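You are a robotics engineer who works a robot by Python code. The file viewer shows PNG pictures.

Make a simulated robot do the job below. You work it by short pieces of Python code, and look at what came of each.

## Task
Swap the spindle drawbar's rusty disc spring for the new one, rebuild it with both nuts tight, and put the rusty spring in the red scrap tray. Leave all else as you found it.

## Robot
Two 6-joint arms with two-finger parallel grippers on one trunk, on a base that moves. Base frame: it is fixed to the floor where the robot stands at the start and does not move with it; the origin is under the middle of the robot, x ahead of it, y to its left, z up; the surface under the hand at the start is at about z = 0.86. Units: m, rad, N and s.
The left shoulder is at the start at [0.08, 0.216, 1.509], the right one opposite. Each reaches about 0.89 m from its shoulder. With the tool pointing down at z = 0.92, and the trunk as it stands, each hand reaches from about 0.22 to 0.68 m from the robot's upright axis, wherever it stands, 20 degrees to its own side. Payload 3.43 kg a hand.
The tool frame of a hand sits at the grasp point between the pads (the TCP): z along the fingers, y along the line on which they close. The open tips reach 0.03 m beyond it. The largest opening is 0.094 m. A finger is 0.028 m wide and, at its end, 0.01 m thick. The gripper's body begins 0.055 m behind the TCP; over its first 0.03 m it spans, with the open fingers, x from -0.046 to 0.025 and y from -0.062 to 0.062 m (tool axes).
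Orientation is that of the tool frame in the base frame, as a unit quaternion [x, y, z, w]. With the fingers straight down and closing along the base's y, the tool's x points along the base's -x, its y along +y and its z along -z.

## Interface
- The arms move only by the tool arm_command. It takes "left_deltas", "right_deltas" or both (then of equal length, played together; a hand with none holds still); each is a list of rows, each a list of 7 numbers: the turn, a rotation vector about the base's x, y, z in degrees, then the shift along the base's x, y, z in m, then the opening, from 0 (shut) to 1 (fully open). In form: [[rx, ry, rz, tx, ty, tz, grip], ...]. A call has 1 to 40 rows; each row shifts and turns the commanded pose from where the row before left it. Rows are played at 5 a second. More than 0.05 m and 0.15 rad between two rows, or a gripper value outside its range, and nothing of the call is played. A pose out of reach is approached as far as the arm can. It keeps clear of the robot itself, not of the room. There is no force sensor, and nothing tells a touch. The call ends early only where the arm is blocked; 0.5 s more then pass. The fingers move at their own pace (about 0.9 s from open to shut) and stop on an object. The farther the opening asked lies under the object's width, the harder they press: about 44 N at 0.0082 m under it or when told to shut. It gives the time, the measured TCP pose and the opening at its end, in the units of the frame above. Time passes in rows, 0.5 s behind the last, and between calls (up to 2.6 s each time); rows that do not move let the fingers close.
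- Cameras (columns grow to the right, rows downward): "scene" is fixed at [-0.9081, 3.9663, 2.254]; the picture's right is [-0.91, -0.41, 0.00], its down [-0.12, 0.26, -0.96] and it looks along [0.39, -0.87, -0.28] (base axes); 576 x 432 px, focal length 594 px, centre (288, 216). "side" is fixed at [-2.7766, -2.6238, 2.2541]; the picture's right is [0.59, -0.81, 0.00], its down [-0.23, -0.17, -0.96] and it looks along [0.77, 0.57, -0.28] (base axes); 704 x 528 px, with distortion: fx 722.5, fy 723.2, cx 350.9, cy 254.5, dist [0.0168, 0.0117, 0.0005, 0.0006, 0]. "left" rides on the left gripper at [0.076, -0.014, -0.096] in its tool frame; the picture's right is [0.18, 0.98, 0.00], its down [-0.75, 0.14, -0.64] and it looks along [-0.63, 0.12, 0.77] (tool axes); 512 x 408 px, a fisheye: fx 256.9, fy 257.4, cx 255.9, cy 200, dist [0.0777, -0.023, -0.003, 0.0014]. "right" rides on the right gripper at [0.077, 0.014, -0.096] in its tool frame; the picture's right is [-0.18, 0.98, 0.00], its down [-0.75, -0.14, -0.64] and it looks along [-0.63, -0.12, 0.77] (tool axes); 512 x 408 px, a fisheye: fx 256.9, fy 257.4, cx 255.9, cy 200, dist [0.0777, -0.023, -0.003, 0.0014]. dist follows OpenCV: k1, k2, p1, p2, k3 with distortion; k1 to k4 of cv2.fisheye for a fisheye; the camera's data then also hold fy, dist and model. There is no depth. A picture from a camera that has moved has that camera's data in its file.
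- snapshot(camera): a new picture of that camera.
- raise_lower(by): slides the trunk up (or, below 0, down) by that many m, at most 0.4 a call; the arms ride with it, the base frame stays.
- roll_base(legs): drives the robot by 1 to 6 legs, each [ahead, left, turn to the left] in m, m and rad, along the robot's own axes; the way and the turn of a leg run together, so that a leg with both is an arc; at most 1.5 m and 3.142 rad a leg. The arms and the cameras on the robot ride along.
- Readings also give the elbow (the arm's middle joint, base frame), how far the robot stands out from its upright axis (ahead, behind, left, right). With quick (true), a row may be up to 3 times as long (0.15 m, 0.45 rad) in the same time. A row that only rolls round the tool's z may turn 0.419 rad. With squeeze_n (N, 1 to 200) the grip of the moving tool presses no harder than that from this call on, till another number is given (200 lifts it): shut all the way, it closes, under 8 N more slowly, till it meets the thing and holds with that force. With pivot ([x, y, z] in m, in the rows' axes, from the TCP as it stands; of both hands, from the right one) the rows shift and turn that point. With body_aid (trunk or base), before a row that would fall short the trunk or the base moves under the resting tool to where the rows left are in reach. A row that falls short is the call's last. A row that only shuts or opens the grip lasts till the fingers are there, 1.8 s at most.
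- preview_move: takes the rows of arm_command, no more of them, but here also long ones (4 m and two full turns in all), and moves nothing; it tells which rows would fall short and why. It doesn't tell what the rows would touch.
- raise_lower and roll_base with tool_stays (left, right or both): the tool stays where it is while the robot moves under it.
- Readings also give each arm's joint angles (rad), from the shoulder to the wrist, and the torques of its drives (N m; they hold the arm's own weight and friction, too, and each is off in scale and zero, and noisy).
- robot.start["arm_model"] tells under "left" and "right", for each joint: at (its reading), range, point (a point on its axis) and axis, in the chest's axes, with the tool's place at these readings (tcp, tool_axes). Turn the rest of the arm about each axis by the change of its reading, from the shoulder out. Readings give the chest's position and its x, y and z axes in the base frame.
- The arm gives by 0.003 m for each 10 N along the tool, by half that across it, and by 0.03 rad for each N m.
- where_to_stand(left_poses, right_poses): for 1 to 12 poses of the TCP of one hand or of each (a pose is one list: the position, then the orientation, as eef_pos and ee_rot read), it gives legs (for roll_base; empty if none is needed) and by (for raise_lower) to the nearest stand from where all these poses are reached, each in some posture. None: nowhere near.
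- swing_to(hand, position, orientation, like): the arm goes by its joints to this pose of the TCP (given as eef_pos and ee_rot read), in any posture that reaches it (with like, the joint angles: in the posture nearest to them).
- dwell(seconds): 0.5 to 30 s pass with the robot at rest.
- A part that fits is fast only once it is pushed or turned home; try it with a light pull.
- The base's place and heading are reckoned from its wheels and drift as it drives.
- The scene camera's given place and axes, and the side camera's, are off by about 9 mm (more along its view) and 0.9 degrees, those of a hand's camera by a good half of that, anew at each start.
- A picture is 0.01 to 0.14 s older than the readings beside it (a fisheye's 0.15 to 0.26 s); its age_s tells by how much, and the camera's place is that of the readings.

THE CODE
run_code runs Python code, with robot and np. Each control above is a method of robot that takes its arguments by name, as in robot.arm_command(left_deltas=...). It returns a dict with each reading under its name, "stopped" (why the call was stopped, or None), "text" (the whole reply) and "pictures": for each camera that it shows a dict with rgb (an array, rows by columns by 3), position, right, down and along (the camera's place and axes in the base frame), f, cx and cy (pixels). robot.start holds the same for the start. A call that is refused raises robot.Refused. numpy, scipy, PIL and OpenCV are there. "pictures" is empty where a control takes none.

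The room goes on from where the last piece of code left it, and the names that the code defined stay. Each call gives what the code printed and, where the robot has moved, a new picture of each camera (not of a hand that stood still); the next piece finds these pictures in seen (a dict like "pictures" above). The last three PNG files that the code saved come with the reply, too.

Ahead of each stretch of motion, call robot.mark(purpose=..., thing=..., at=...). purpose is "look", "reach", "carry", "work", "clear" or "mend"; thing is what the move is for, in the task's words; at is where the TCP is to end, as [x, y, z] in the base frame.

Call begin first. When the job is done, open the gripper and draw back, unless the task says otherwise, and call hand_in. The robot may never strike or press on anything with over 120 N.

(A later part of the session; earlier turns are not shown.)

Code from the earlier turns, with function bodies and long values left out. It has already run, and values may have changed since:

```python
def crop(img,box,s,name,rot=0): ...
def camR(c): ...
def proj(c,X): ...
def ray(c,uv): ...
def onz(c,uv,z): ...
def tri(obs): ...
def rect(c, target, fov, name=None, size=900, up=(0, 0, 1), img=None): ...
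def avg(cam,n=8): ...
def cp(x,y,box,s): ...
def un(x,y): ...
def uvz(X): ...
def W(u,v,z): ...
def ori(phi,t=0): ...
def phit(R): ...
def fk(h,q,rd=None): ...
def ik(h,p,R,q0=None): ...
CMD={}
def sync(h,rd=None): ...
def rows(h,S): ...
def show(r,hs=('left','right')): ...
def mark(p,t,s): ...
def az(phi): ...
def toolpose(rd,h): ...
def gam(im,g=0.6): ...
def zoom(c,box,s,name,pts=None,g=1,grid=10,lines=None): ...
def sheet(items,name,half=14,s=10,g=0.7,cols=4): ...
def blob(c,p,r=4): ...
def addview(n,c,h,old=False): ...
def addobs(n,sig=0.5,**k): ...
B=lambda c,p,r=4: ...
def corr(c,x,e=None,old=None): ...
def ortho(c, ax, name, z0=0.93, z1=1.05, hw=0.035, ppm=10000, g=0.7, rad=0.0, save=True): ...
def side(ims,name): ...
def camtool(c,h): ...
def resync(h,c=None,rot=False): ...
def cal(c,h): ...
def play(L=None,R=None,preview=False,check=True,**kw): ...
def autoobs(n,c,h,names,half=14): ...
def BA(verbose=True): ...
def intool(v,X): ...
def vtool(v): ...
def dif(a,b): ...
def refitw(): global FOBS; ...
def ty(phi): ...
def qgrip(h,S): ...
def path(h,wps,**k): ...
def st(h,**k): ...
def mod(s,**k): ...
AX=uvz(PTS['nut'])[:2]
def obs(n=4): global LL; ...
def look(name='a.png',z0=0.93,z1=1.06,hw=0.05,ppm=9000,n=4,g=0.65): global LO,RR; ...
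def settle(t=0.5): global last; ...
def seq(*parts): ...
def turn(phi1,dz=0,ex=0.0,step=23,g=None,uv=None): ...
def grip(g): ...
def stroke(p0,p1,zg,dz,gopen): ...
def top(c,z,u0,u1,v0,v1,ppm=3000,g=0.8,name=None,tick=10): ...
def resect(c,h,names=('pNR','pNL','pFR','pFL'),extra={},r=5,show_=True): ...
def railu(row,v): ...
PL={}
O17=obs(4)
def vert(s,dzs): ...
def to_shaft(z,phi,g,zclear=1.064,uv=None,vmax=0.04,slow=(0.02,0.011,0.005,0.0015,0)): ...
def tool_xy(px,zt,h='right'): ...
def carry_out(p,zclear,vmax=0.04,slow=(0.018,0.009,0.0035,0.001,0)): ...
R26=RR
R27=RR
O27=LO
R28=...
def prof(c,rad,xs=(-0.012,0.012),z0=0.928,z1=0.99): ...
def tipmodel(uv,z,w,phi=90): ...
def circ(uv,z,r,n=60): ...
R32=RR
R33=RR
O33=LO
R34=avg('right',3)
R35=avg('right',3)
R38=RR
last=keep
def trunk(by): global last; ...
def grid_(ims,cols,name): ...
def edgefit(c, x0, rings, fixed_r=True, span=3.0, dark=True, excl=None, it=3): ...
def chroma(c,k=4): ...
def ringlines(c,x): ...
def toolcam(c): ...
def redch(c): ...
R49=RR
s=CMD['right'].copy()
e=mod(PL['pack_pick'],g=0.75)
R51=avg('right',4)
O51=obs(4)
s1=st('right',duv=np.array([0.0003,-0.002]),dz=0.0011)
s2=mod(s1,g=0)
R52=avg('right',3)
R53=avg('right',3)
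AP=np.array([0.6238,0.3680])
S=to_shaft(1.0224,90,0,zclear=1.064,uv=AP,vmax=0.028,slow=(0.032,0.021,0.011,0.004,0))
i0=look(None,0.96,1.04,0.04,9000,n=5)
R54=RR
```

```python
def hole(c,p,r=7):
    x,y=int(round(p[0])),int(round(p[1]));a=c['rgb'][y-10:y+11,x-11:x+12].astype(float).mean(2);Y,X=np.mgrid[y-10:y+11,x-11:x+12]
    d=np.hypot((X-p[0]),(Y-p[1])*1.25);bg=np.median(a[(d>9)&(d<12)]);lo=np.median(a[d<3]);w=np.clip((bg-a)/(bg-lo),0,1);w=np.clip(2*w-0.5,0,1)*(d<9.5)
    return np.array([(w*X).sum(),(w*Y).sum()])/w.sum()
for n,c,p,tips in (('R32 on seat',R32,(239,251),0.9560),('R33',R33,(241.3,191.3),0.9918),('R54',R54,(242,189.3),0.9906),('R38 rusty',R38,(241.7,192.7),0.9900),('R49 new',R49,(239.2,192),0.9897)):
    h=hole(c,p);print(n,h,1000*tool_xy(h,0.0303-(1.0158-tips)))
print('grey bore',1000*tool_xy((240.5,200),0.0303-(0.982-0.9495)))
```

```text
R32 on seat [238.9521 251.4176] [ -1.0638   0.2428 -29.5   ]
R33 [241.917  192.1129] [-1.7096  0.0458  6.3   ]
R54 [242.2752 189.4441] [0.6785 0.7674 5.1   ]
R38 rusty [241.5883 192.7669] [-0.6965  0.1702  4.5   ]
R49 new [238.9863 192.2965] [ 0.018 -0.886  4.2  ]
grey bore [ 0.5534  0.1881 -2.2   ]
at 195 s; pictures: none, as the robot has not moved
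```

```python
AP=np.array([0.6233,0.3666])
s=st('right',uv=AP)
play(R=vert(s,(-0.002,-0.005,-0.0075,-0.010,-0.013,-0.016,-0.019,-0.022)));tq=last['right_joint torques']
i0=look(None,0.93,1.02,0.04,9000,n=2)
if tq[1]>15.5 and tq[3]>6.8:
    play(R=vert(s,(-0.0255,-0.029,-0.032,-0.035,-0.038,-0.040,-0.0415,-0.0422)));settle()
i1=look(None,0.93,1.02,0.04,9000,n=4);R55=RR
side([i0,i1],'a.png')
```

```text
right uvz [0.623  0.3686 0.998 ] err mm [-0.3  2.  -2.4] phi,t,roll [90.1  0.1  0.2] w 0.0554 
   q [-0.791, 0.501, 0.0, 1.175, 0.003, -1.672, -0.791] tq [0.0, 18.07, -1.58, 8.32, -0.3, -0.38, -0.19]
t 196.5 stopped None chest [0.2233, 0.1569, 1.5076]
right uvz [0.6223 0.368  0.9802] err mm [-1.   1.4  0. ] phi,t,roll [90.1  0.1  0.2] w 0.0554 
   q [-0.789, 0.504, 0.0, 1.11, 0.003, -1.613, -0.792] tq [0.77, 16.99, -1.44, 7.29, -0.72, -0.05, -0.18]
t 198.3 stopped None chest [0.2231, 0.1564, 1.5075]
right uvz [0.6223 0.368  0.9802] err mm [-1.   1.4  0. ] phi,t,roll [90.1  0.1  0.2] w 0.0554 
   q [-0.791, 0.504, 0.0, 1.11, 0.003, -1.613, -0.792] tq [1.21, 16.9, -1.53, 7.81, -0.64, -0.19, -0.19]
t 198.8 stopped None chest [0.2231, 0.1563, 1.5074]
at 199 s; pictures: scene, right, side, a.png
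```

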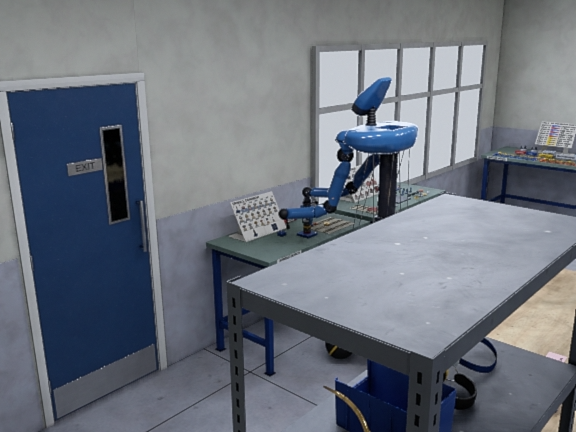

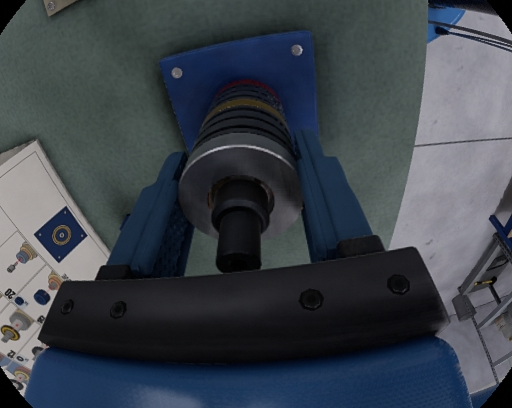

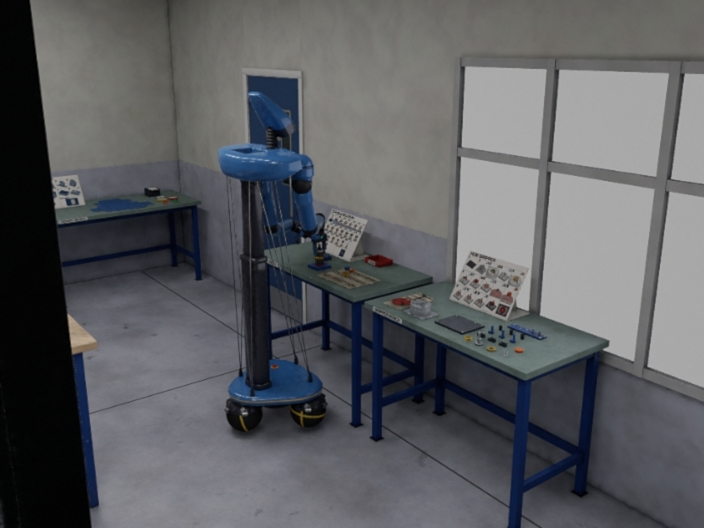

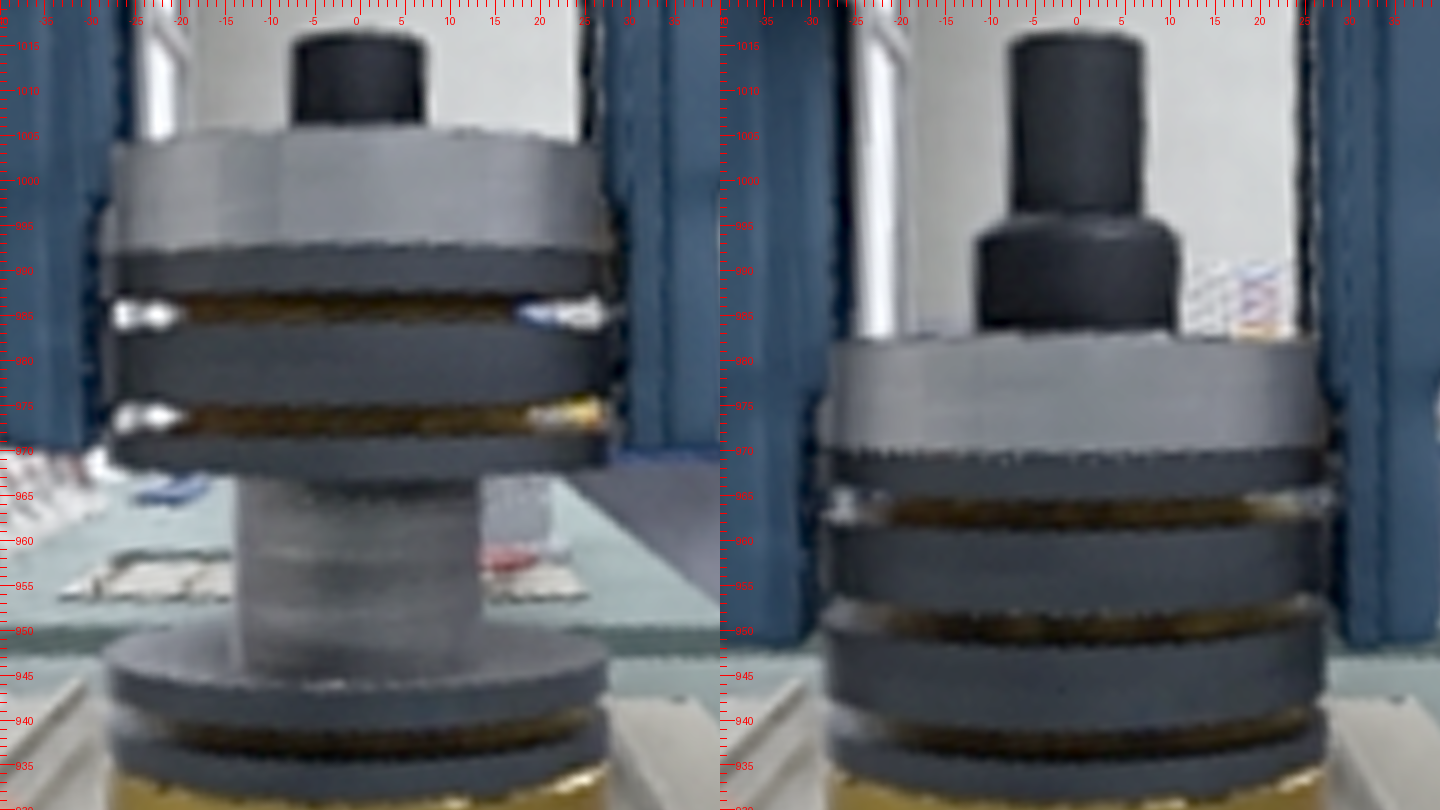

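```python
mark('clear','grey ring and the four springs',CMD['right']);play(R=[grip(0.72)])
OFF=np.array([0.0003,-0.0016])
s=CMD['right'].copy();e=mod(PL['yellow_pick'],g=0.66,duv=OFF,dz=0.001)
S=np.vstack([path('right',[mod(s,duv=[0,-0.06],dz=0.002),mod(e,dz=0.045,duv=[-0.001,0.02]),mod(e,dz=0.02)],vmax=0.042),vert(e,(0.009,0.003,0))])
mark('reach','yellow nut',e)
play(R=S);settle();R56=avg('right',4)
O56=obs(4);side([ortho(O,AX,None,0.925,1.02,0.035,9000,0.65) for O in (O17,O56)],'a.png')
side([zoom(c,(180,105,305,220),6,None,g=0.6) for c in (R28,R56)],'b.png')
```

```text
right uvz [0.6229 0.3662 0.9793] err mm [-0.4 -0.4 -0.9] phi,t,roll [90.1  0.1  0.2] w 0.0677 
   q [-0.789, 0.506, 0.0, 1.101, 0.003, -1.607, -0.794] tq [-0.47, 16.44, -1.44, 7.79, -0.05, 0.02, -0.2]
t 199.9 stopped None chest [0.2225, 0.1553, 1.507]
right uvz [0.6387 0.11   0.9054] err mm [-2.   1.6 -0.3] phi,t,roll [90.1  0.2  0.3] w 0.0617 
   q [-0.288, 0.148, 0.0, 1.398, 0.003, -1.548, -1.295] tq [-0.5, 10.75, -1.49, 8.01, -0.1, 0.09, -0.15]
t 202.3 stopped None chest [0.2229, 0.1551, 1.507]
right uvz [0.6387 0.1101 0.9056] err mm [-2.   1.7 -0.1] phi,t,roll [90.1  0.1  0.2] w 0.0617 
   q [-0.29, 0.148, 0.0, 1.4, 0.003, -1.548, -1.293] tq [-0.49, 10.54, -1.49, 7.7, -0.05, 0.01, -0.19]
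t 202.8 stopped None chest [0.2228, 0.1552, 1.507]
at 203 s; pictures: scene, right, side, a.png, b.png
```

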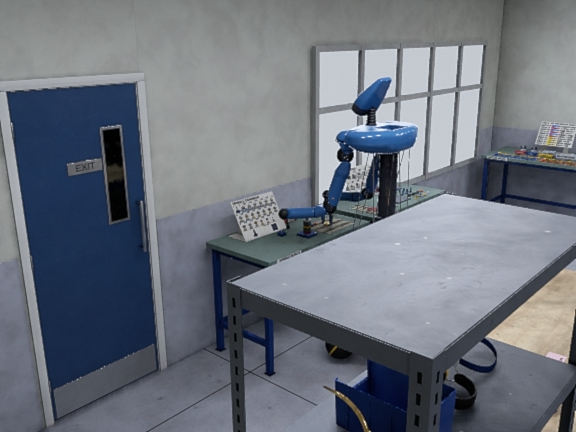

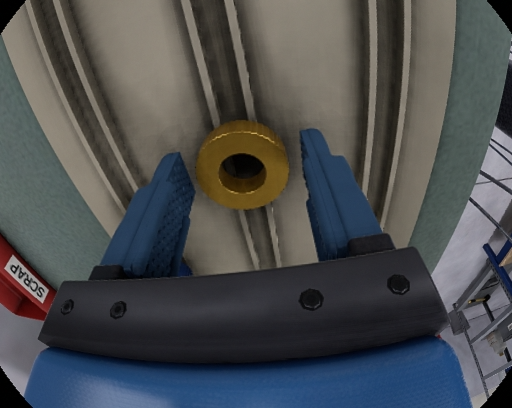

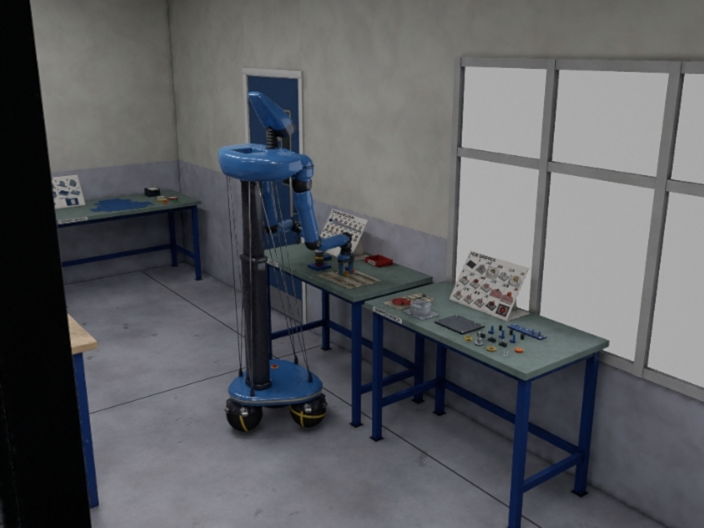

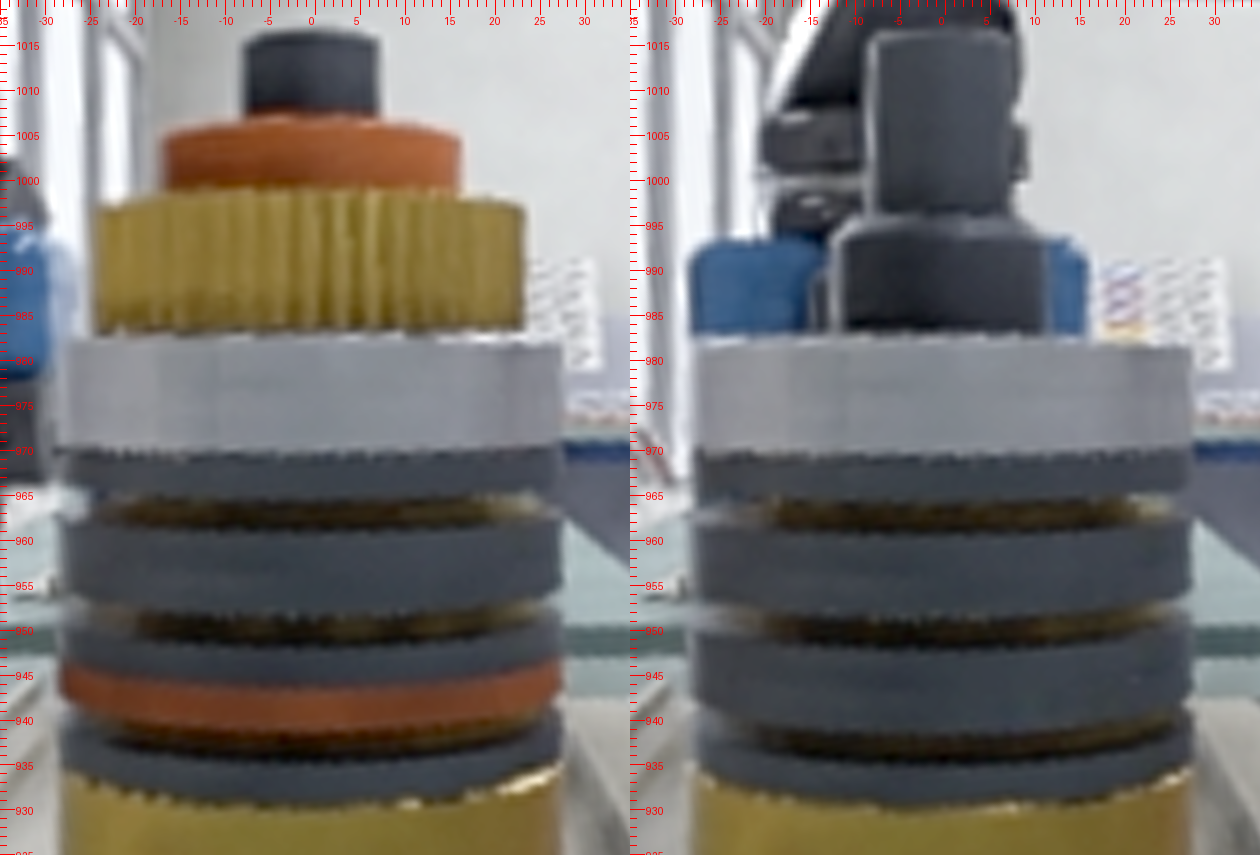

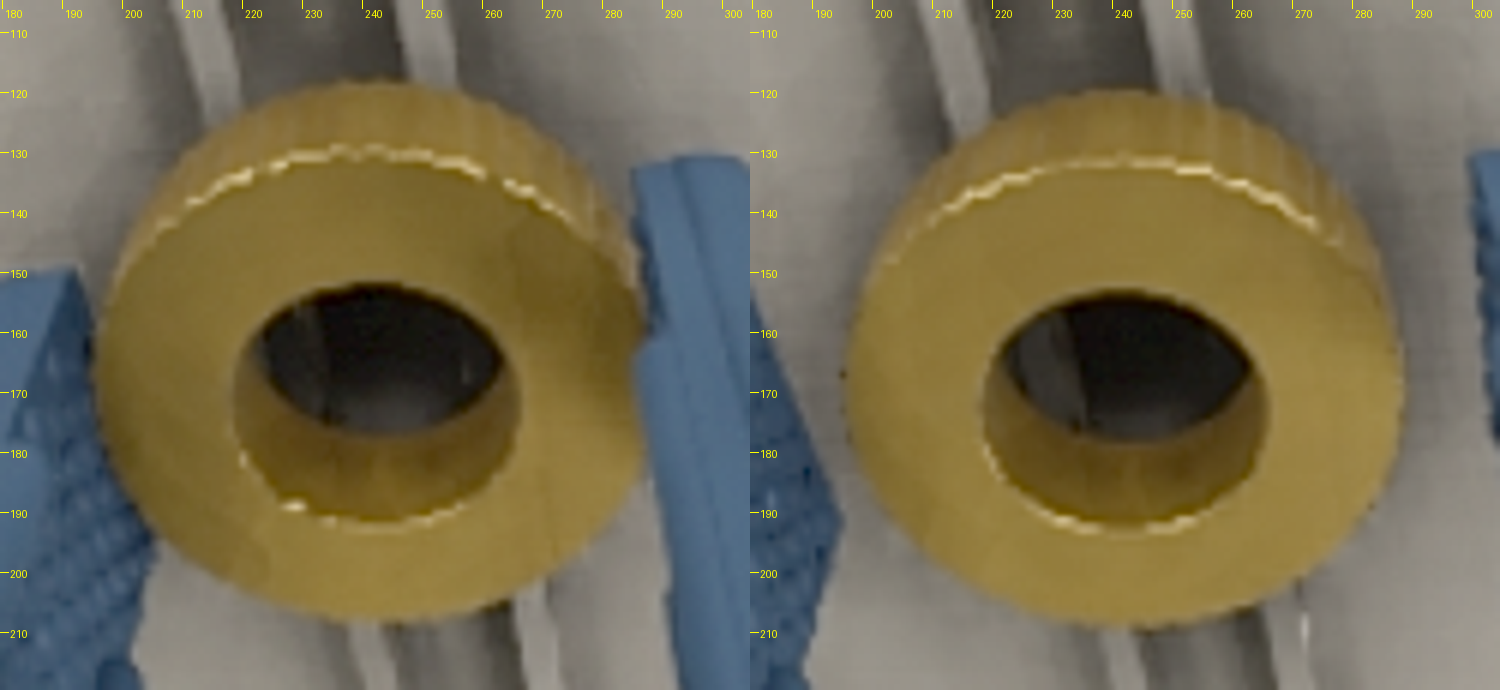

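```python
play(R=[grip(0)]);R57=avg('right',2)
AC=np.array([0.6234,0.3674])
s=CMD['right'].copy()
S=seq(lambda:vert(s,(0.004,)),lambda:to_shaft(1.0322,212,0,zclear=1.064,uv=AC,slow=(0.024,0.012,0.004,0)));print(len(S),S[-10:,:4])
mark('carry','yellow nut',S[-1])
play(R=S);settle()
i0=look(None,0.965,1.035,0.035,10000,n=4);R58=RR;O58=LO
side([ortho(O27,AX,None,0.965,1.035,0.035,10000,0.65),i0],'a.png')
side([zoom(c,(205,140,280,215),6,None,g=0.45) for c in (R26,R27,R58)],'b.png')
```

```text
right uvz [0.6388 0.1101 0.905 ] err mm [-1.9  1.7 -0.7] phi,t,roll [90.1  0.   0.3] w 0.0471 
   q [-0.29, 0.15, 0.0, 1.395, 0.003, -1.546, -1.293] tq [-0.37, 10.84, -1.59, 7.5, 0.0, 0.19, -0.19]
t 204.0 stopped None chest [0.2226, 0.1551, 1.507]
23 [[  0.6275   0.3054   1.0595 178.8081]
 [  0.6264   0.3221   1.0616 185.6999]
 [  0.6255   0.3364   1.063  191.9626]
 [  0.6247   0.3477   1.0638 197.6134]
 [  0.6241   0.3562   1.064  202.7357]
 [  0.6237   0.3624   1.061  207.4703]
 [  0.6234   0.3674   1.0562 212.    ]
 [  0.6234   0.3674   1.0442 212.    ]
 [  0.6234   0.3674   1.0362 212.    ]
 [  0.6234   0.3674   1.0322 212.    ]]
right uvz [0.6224 0.3681 1.0318] err mm [-1.   0.7 -0.4] phi,t,roll [-148.     0.1   -0. ] w 0.0471 
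   q [-0.792, 0.511, 0.0, 1.258, 0.0, -1.773, -2.916] tq [-0.28, 17.29, -1.54, 8.62, -0.04, -0.02, -0.2]
t 209.1 stopped None chest [0.2237, 0.1569, 1.5083]
right uvz [0.6223 0.368  1.0319] err mm [-1.1  0.6 -0.3] phi,t,roll [-148.     0.1   -0. ] w 0.0471 
   q [-0.792, 0.511, 0.0, 1.258, 0.0, -1.775, -2.916] tq [-0.44, 17.74, -1.6, 8.12, -0.05, 0.07, -0.2]
t 209.6 stopped None chest [0.2237, 0.1568, 1.5083]
at 210 s; pictures: scene, right, side, a.png, b.png
```

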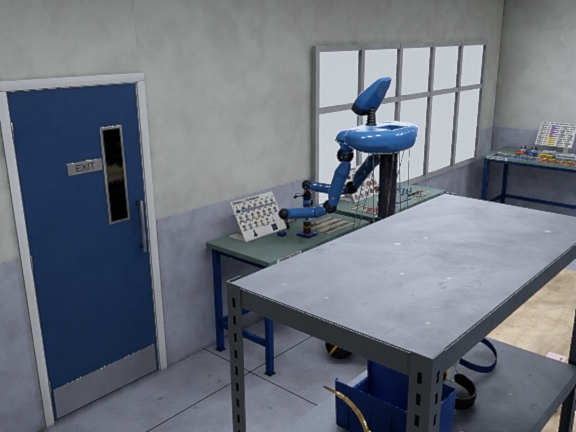

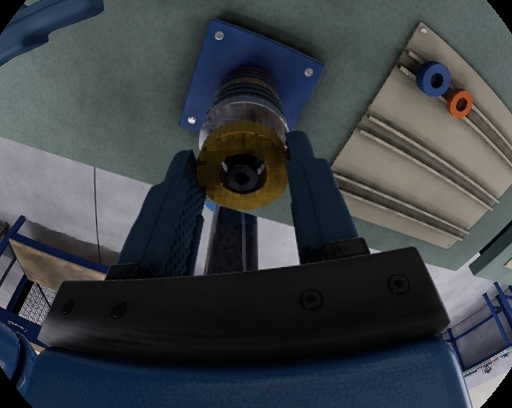

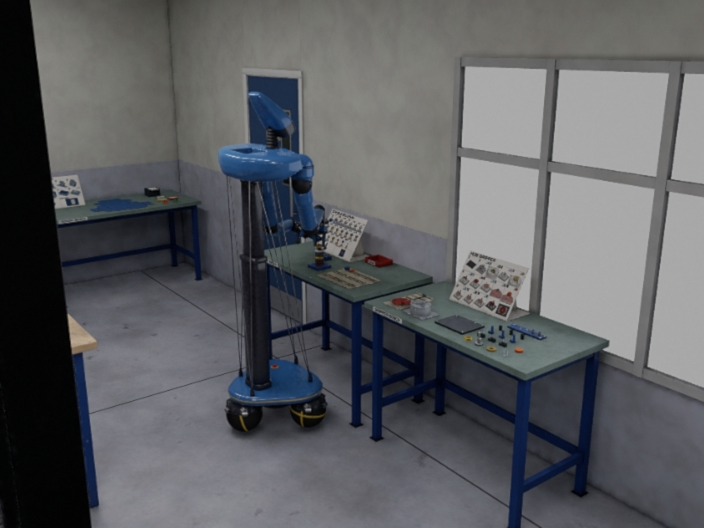

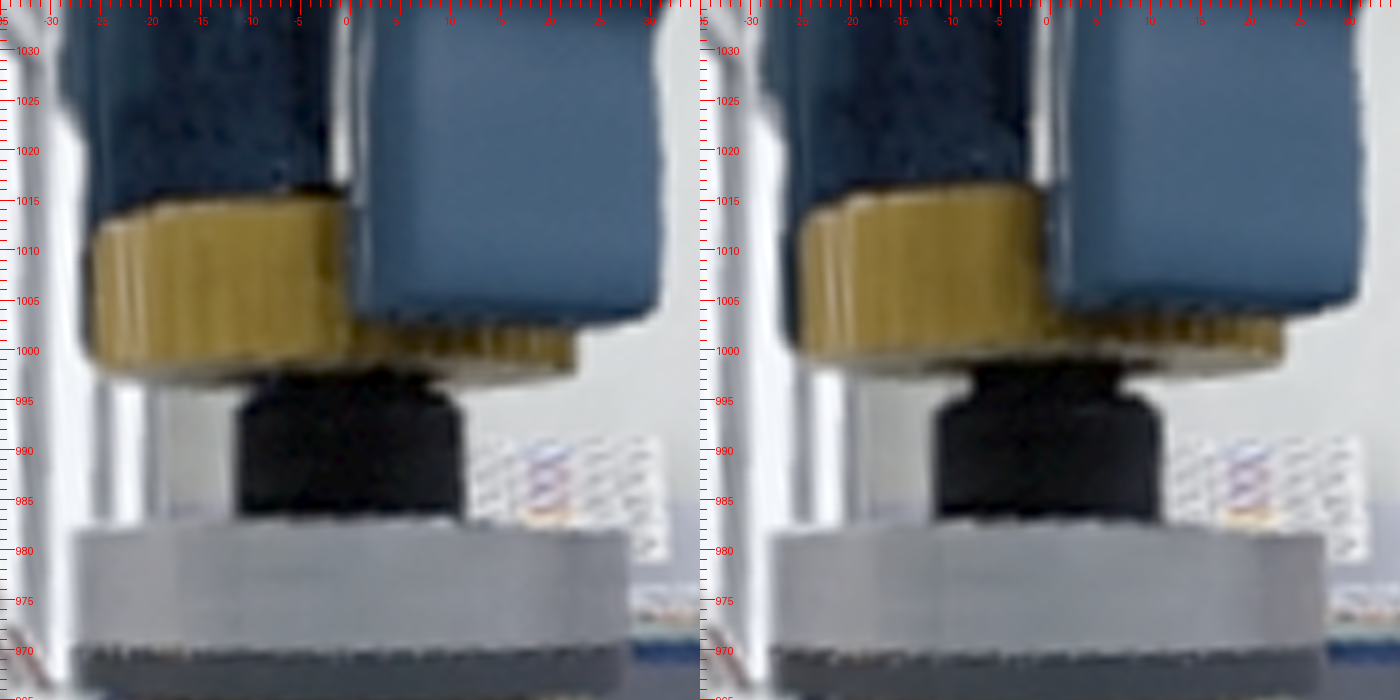

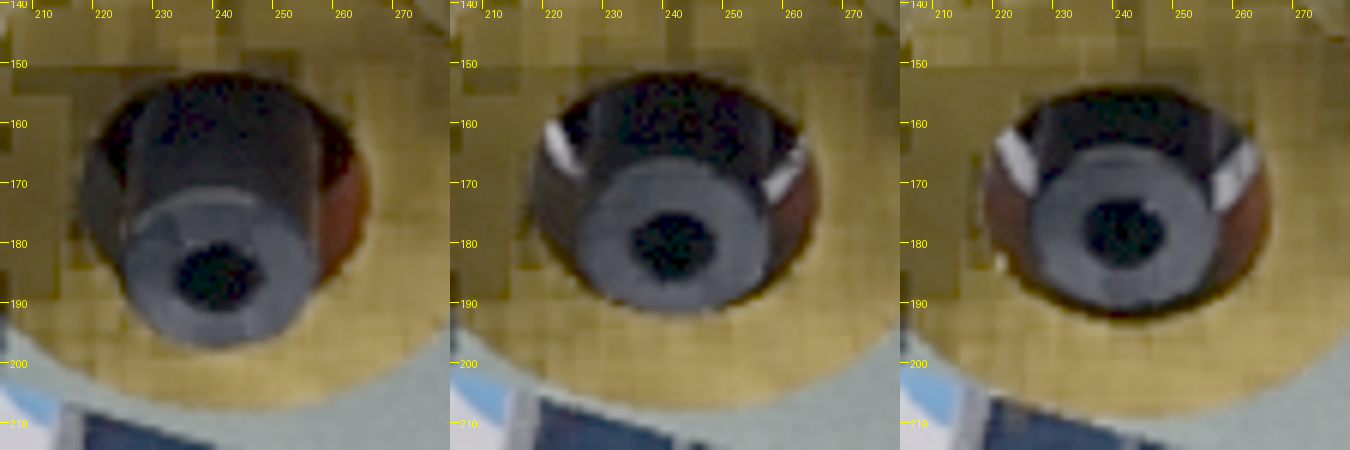

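```python
AC=np.array([0.6230,0.3672])
s=st('right',uv=AC)
mark('work','yellow nut',mod(s,z=1.015))
play(R=vert(s,(-0.0015,-0.004,-0.0065,-0.009,-0.0108)));settle()
i1=look(None,0.965,1.035,0.035,10000,n=4);R59=RR
side([i0,i1],'a.png')
```

```text
right uvz [0.6229 0.369  1.0224] err mm [-0.1  1.8  1. ] phi,t,roll [-148.    0.    0.] w 0.0471 
   q [-0.792, 0.508, 0.0, 1.237, 0.0, -1.745, -2.916] tq [-0.17, 16.48, -1.49, 6.8, 0.12, -0.02, -0.2]
t 210.7 stopped None chest [0.224, 0.1571, 1.5084]
right uvz [0.6229 0.369  1.0224] err mm [-0.1  1.8  1. ] phi,t,roll [-148.    0.    0.] w 0.0471 
   q [-0.792, 0.508, 0.0, 1.236, 0.0, -1.745, -2.916] tq [-0.48, 15.39, -1.55, 7.02, -0.01, -0.34, -0.2]
t 211.2 stopped None chest [0.2238, 0.1571, 1.5083]
at 211 s; pictures: scene, right, side, a.png
```

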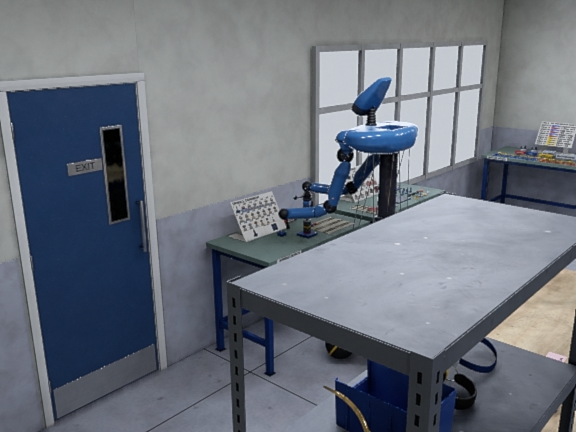

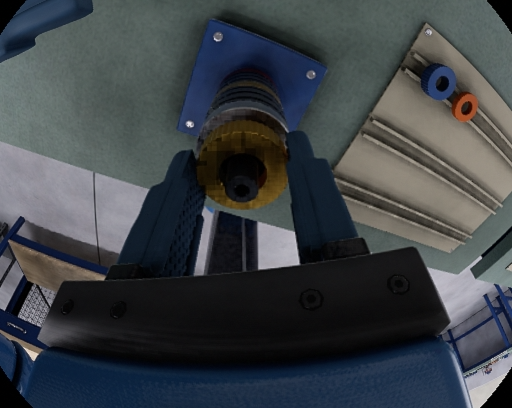

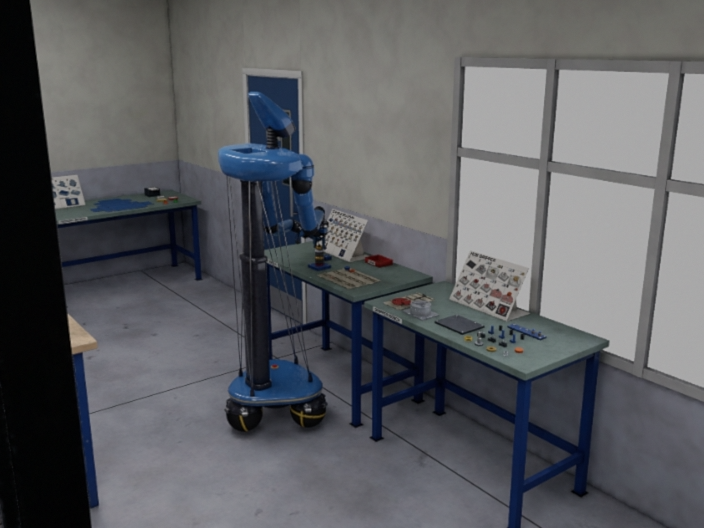

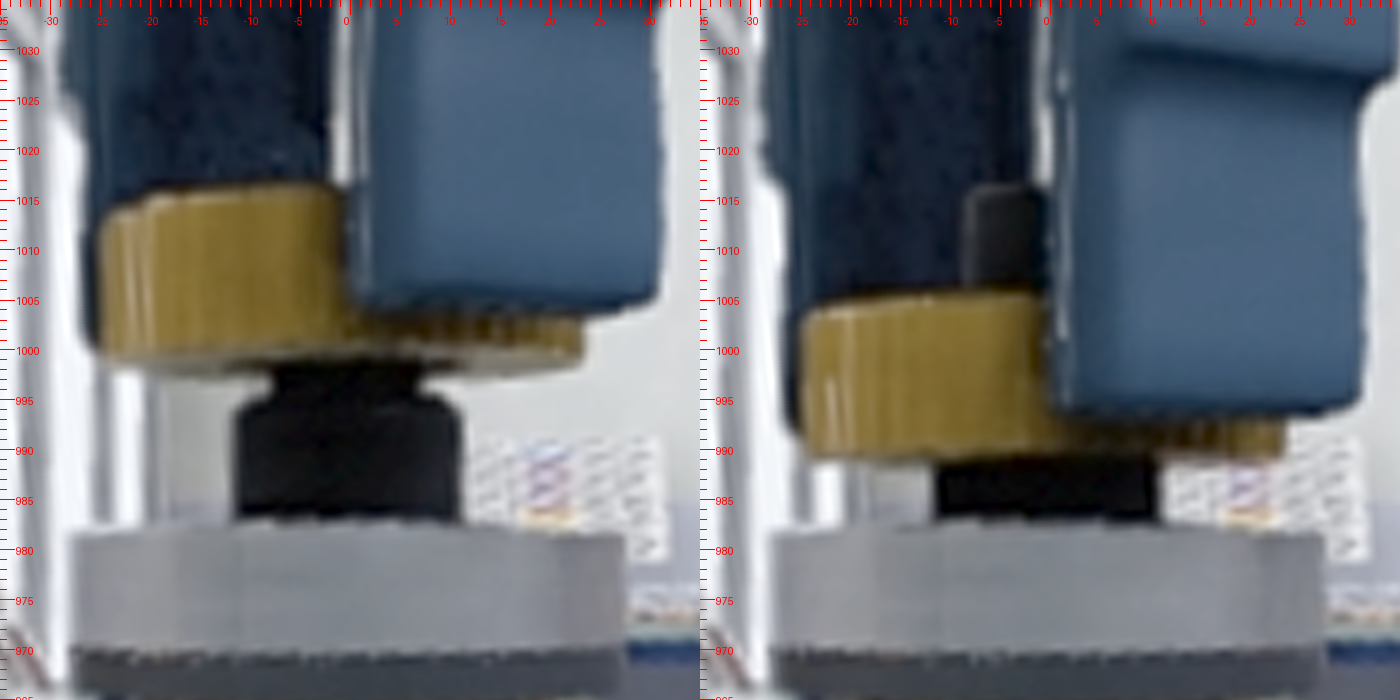

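```python
play(R=turn(-122,-0.002));settle()
i2=look(None,0.965,1.035,0.035,10000,n=4);R60=RR
side([i1,i2],'a.png')
```

```text
right uvz [0.6215 0.3684 1.0212] err mm [-1.5  1.2  1.8] phi,t,roll [-121.8    0.1    0.1] w 0.0471 
   q [-0.794, 0.508, 0.0, 1.232, -0.002, -1.74, 2.913] tq [-0.5, 14.55, -1.46, 6.12, -0.11, -0.42, -0.15]
t 214.8 stopped None chest [0.2237, 0.157, 1.5083]
right uvz [0.6215 0.3684 1.0212] err mm [-1.5  1.2  1.8] phi,t,roll [-121.8    0.1    0.1] w 0.0471 
   q [-0.794, 0.508, 0.0, 1.232, -0.002, -1.74, 2.913] tq [-0.48, 14.15, -1.57, 6.06, -0.02, -0.36, -0.14]
t 215.3 stopped None chest [0.2236, 0.157, 1.5083]
at 215 s; pictures: scene, right, side, a.png
```

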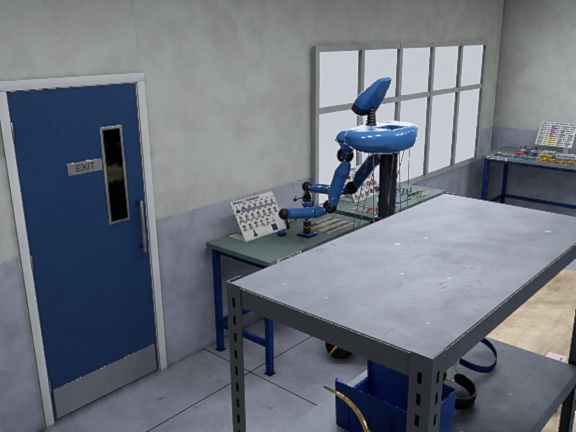

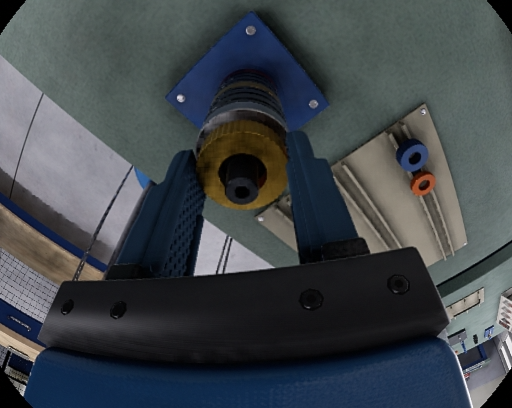

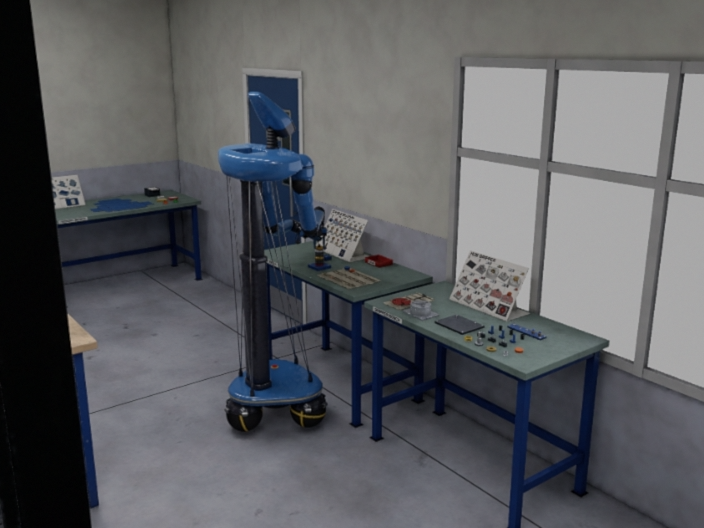

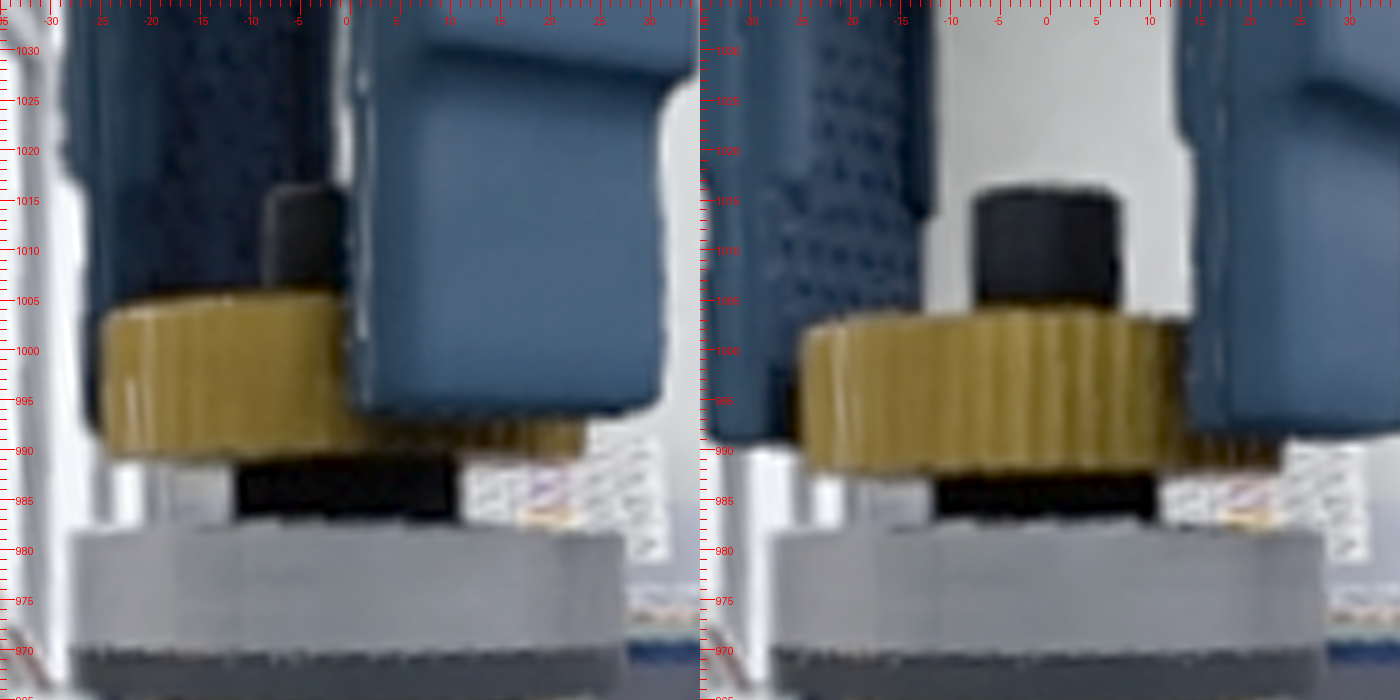

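```python
AC=np.array([0.6233,0.3675])
for zg in (1.0198,1.0184,1.0170):
    S=stroke(212,-122,zg,-0.0018,0.63)
    mark('work','yellow nut',S[-1])
    play(R=S)
    if last['stopped'] or last['right_joint torques'][6]>0.15: break
settle()
i3=look(None,0.965,1.035,0.035,10000,n=4);R61=RR
side([ortho(O17,AX,None,0.965,1.035,0.035,10000,0.65),i3],'a.png')
```

```text
right uvz [0.6221 0.3686 1.0171] err mm [-1.2  1.1 -0.9] phi,t,roll [-121.7    0.3    0.2] w 0.0471 
   q [-0.794, 0.506, 0.0, 1.222, -0.003, -1.731, 2.909] tq [-0.1, 18.34, -1.65, 8.82, -0.19, 0.28, -0.24]
t 224.1 stopped None chest [0.2234, 0.1569, 1.5083]
right uvz [0.6223 0.3684 1.0168] err mm [-1.   0.9  0.2] phi,t,roll [-121.9    0.3   -0.1] w 0.047 
   q [-0.792, 0.51, 0.0, 1.215, 0.002, -1.73, 2.911] tq [-0.04, 17.69, -1.58, 8.24, -0.2, 0.6, -0.11]
t 232.6 stopped None chest [0.221, 0.1573, 1.5084]
right uvz [0.6223 0.3683 1.015 ] err mm [-1.   0.8 -0.2] phi,t,roll [-122.1    0.2   -0.1] w 0.047 
   q [-0.792, 0.51, 0.0, 1.211, 0.0, -1.726, 2.913] tq [-0.28, 15.91, -1.46, 6.5, -0.01, 0.31, -0.26]
t 241.5 stopped None chest [0.2215, 0.1575, 1.5085]
right uvz [0.6223 0.3683 1.015 ] err mm [-1.   0.8 -0.2] phi,t,roll [-122.1    0.2   -0.1] w 0.047 
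   q [-0.792, 0.511, 0.0, 1.21, 0.0, -1.726, 2.913] tq [-0.46, 15.93, -1.61, 6.69, -0.02, 0.24, -0.25]
t 242.0 stopped None chest [0.2214, 0.1574, 1.5084]
at 242 s; pictures: scene, right, side, a.png
```

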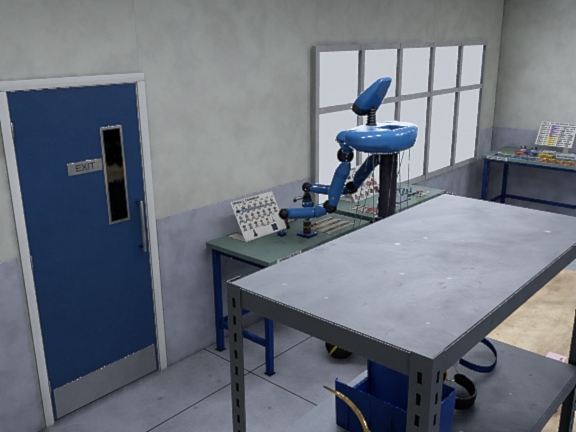

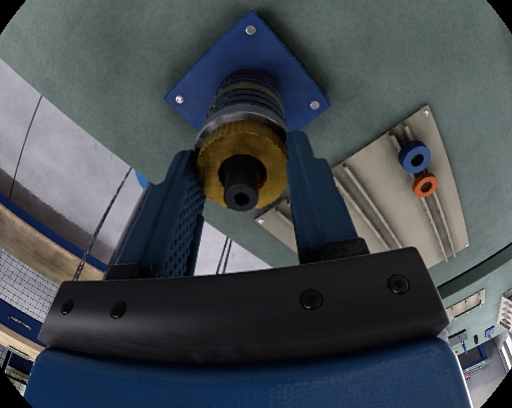

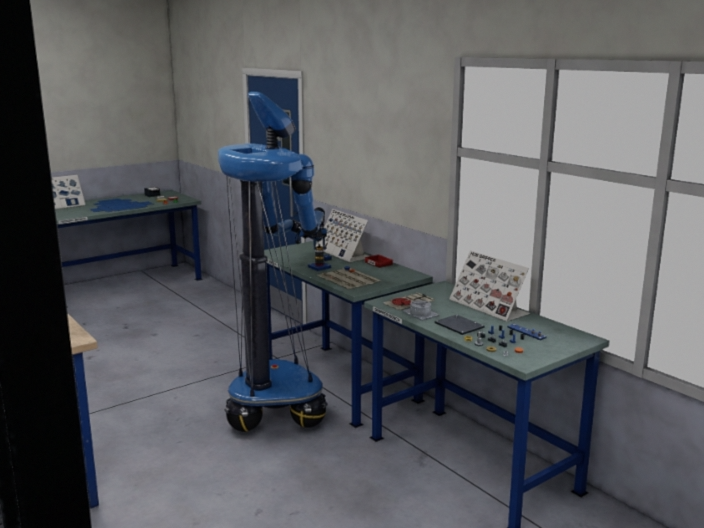

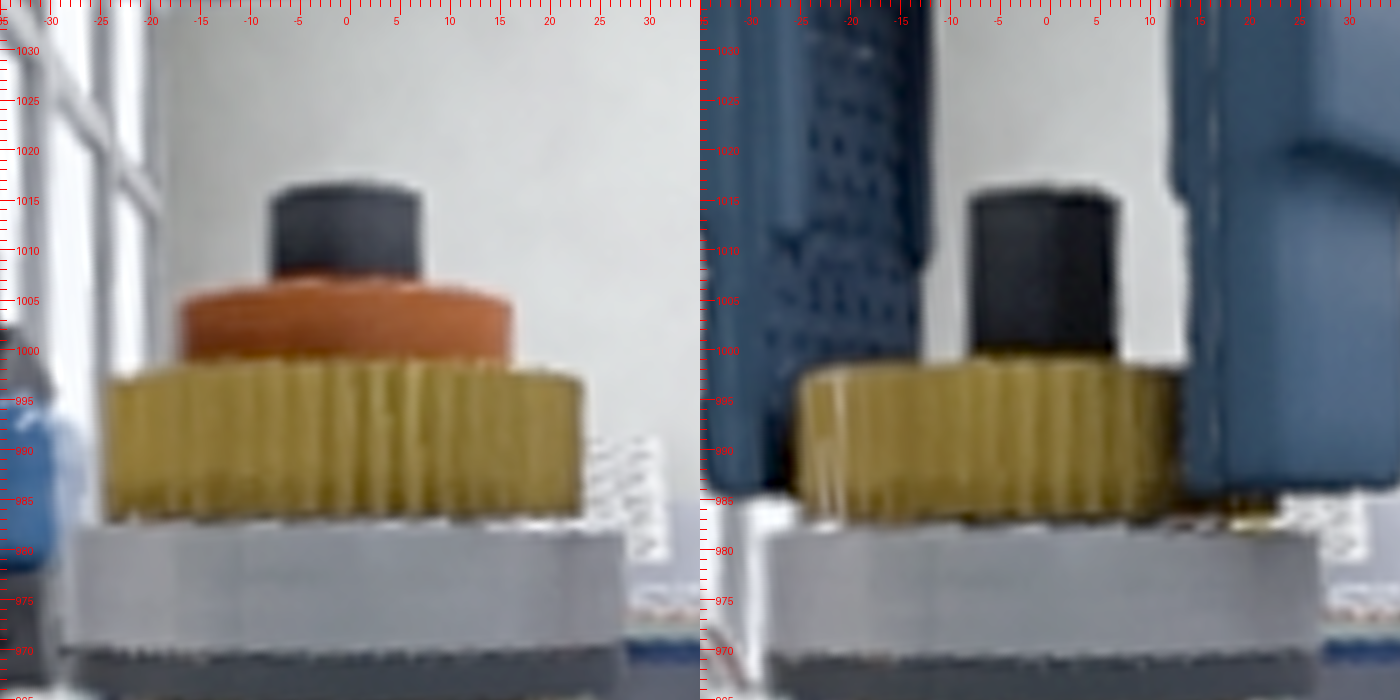

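```python
mark('work','yellow nut',[*AC,1.015])
S=seq(lambda:grip(0.63),lambda:turn(110,0.0004),lambda:grip(0),lambda:turn(35,-0.0004))
play(R=S)
def tighten(step=14,maxn=12,thr=0.5):
    for k in range(maxn):
        t7=last['right_joint torques'][6]+0.2
        if abs(t7)>thr or last['stopped']: break
        play(R=[st('right',dphi=-step/2),st('right',dphi=-step,dz=-0.00005)])
tighten()
print(CMD['right'])
```

```text
right uvz [0.6221 0.3685 1.0149] err mm [-1.2  1.  -0.3] phi,t,roll [35.   0.2  0.2] w 0.0473 
   q [-0.791, 0.501, 0.0, 1.22, 0.005, -1.717, 0.173] tq [-0.7, 15.61, -1.45, 7.11, -0.04, 0.27, -0.15]
t 247.3 stopped None chest [0.2214, 0.1573, 1.5085]
right uvz [0.6219 0.3685 1.0148] err mm [-1.4  1.  -0.3] phi,t,roll [21.4  0.2  0.3] w 0.0473 
   q [-0.791, 0.499, 0.0, 1.223, 0.003, -1.717, 0.41] tq [1.39, 16.45, -1.43, 7.61, -0.44, 0.21, -0.02]
t 248.1 stopped None chest [0.2234, 0.1563, 1.5076]
right uvz [0.6219 0.3686 1.0148] err mm [-1.4  1.1 -0.3] phi,t,roll [7.8 0.2 0.2] w 0.0473 
   q [-0.791, 0.499, 0.0, 1.223, 0.003, -1.717, 0.646] tq [1.21, 16.57, -1.48, 7.44, -0.65, 0.12, 0.14]
t 248.8 stopped None chest [0.2233, 0.1568, 1.5076]
right uvz [0.6223 0.3688 1.0147] err mm [-1.   1.3 -0.3] phi,t,roll [-6.2  0.3  0.2] w 0.0472 
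   q [-0.794, 0.501, 0.0, 1.222, -0.002, -1.717, 0.89] tq [0.44, 16.04, -1.46, 6.94, -0.32, -0.27, 0.4]
t 249.6 stopped None chest [0.2238, 0.1564, 1.5076]
[ 0.6233  0.3675  1.015  -7.      0.      0.    ]
at 250 s; pictures: scene, right, side
```

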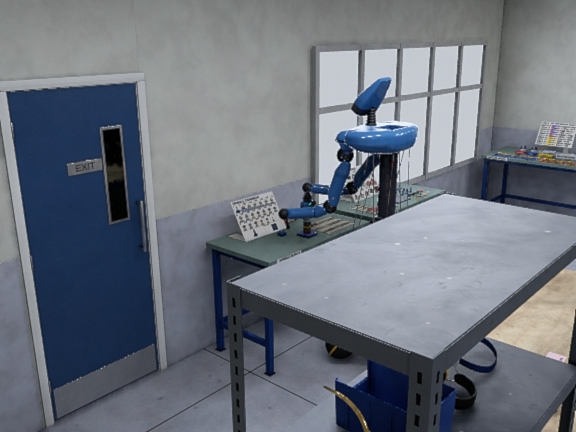

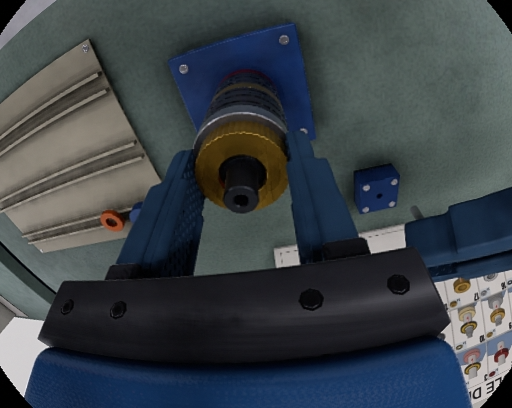

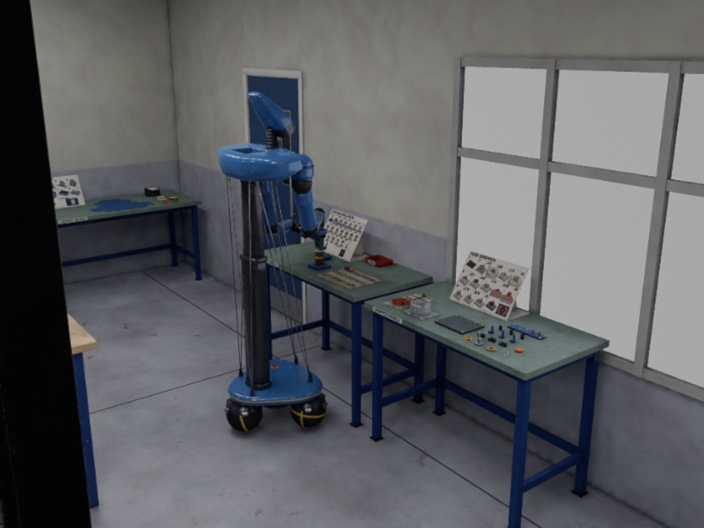

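```python
hist=[last['right_joint torques'][6]+0.2];pics=[avg('right',2)]
for k in range(5):
    play(R=[st('right',dphi=-5),st('right',dphi=-10)])
    hist.append(last['right_joint torques'][6]+0.2);pics.append(avg('right',2))
    if last['stopped'] or hist[-1]>1.4 or hist[-1]<hist[-2]+0.04: break
print(np.round(hist,2))
grid_([zoom(c,(205,112,280,150),9,None,g=0.7) for c in pics],2,'b.png')
i3=look(None,0.965,1.035,0.035,10000,n=4)
side([ortho(O17,AX,None,0.965,1.035,0.035,10000,0.65),i3],'a.png')
```

```text
right uvz [0.6209 0.3689 1.0146] err mm [-2.4  1.4 -0.4] phi,t,roll [-16.3   0.3   0.1] w 0.0469 
   q [-0.794, 0.503, 0.0, 1.218, -0.003, -1.716, 1.068] tq [0.33, 15.28, -1.42, 7.48, -0.14, -0.24, 0.22]
t 250.4 stopped None chest [0.2239, 0.1559, 1.5076]
[0.6  0.42]
at 250 s; pictures: scene, right, side, b.png, a.png
```

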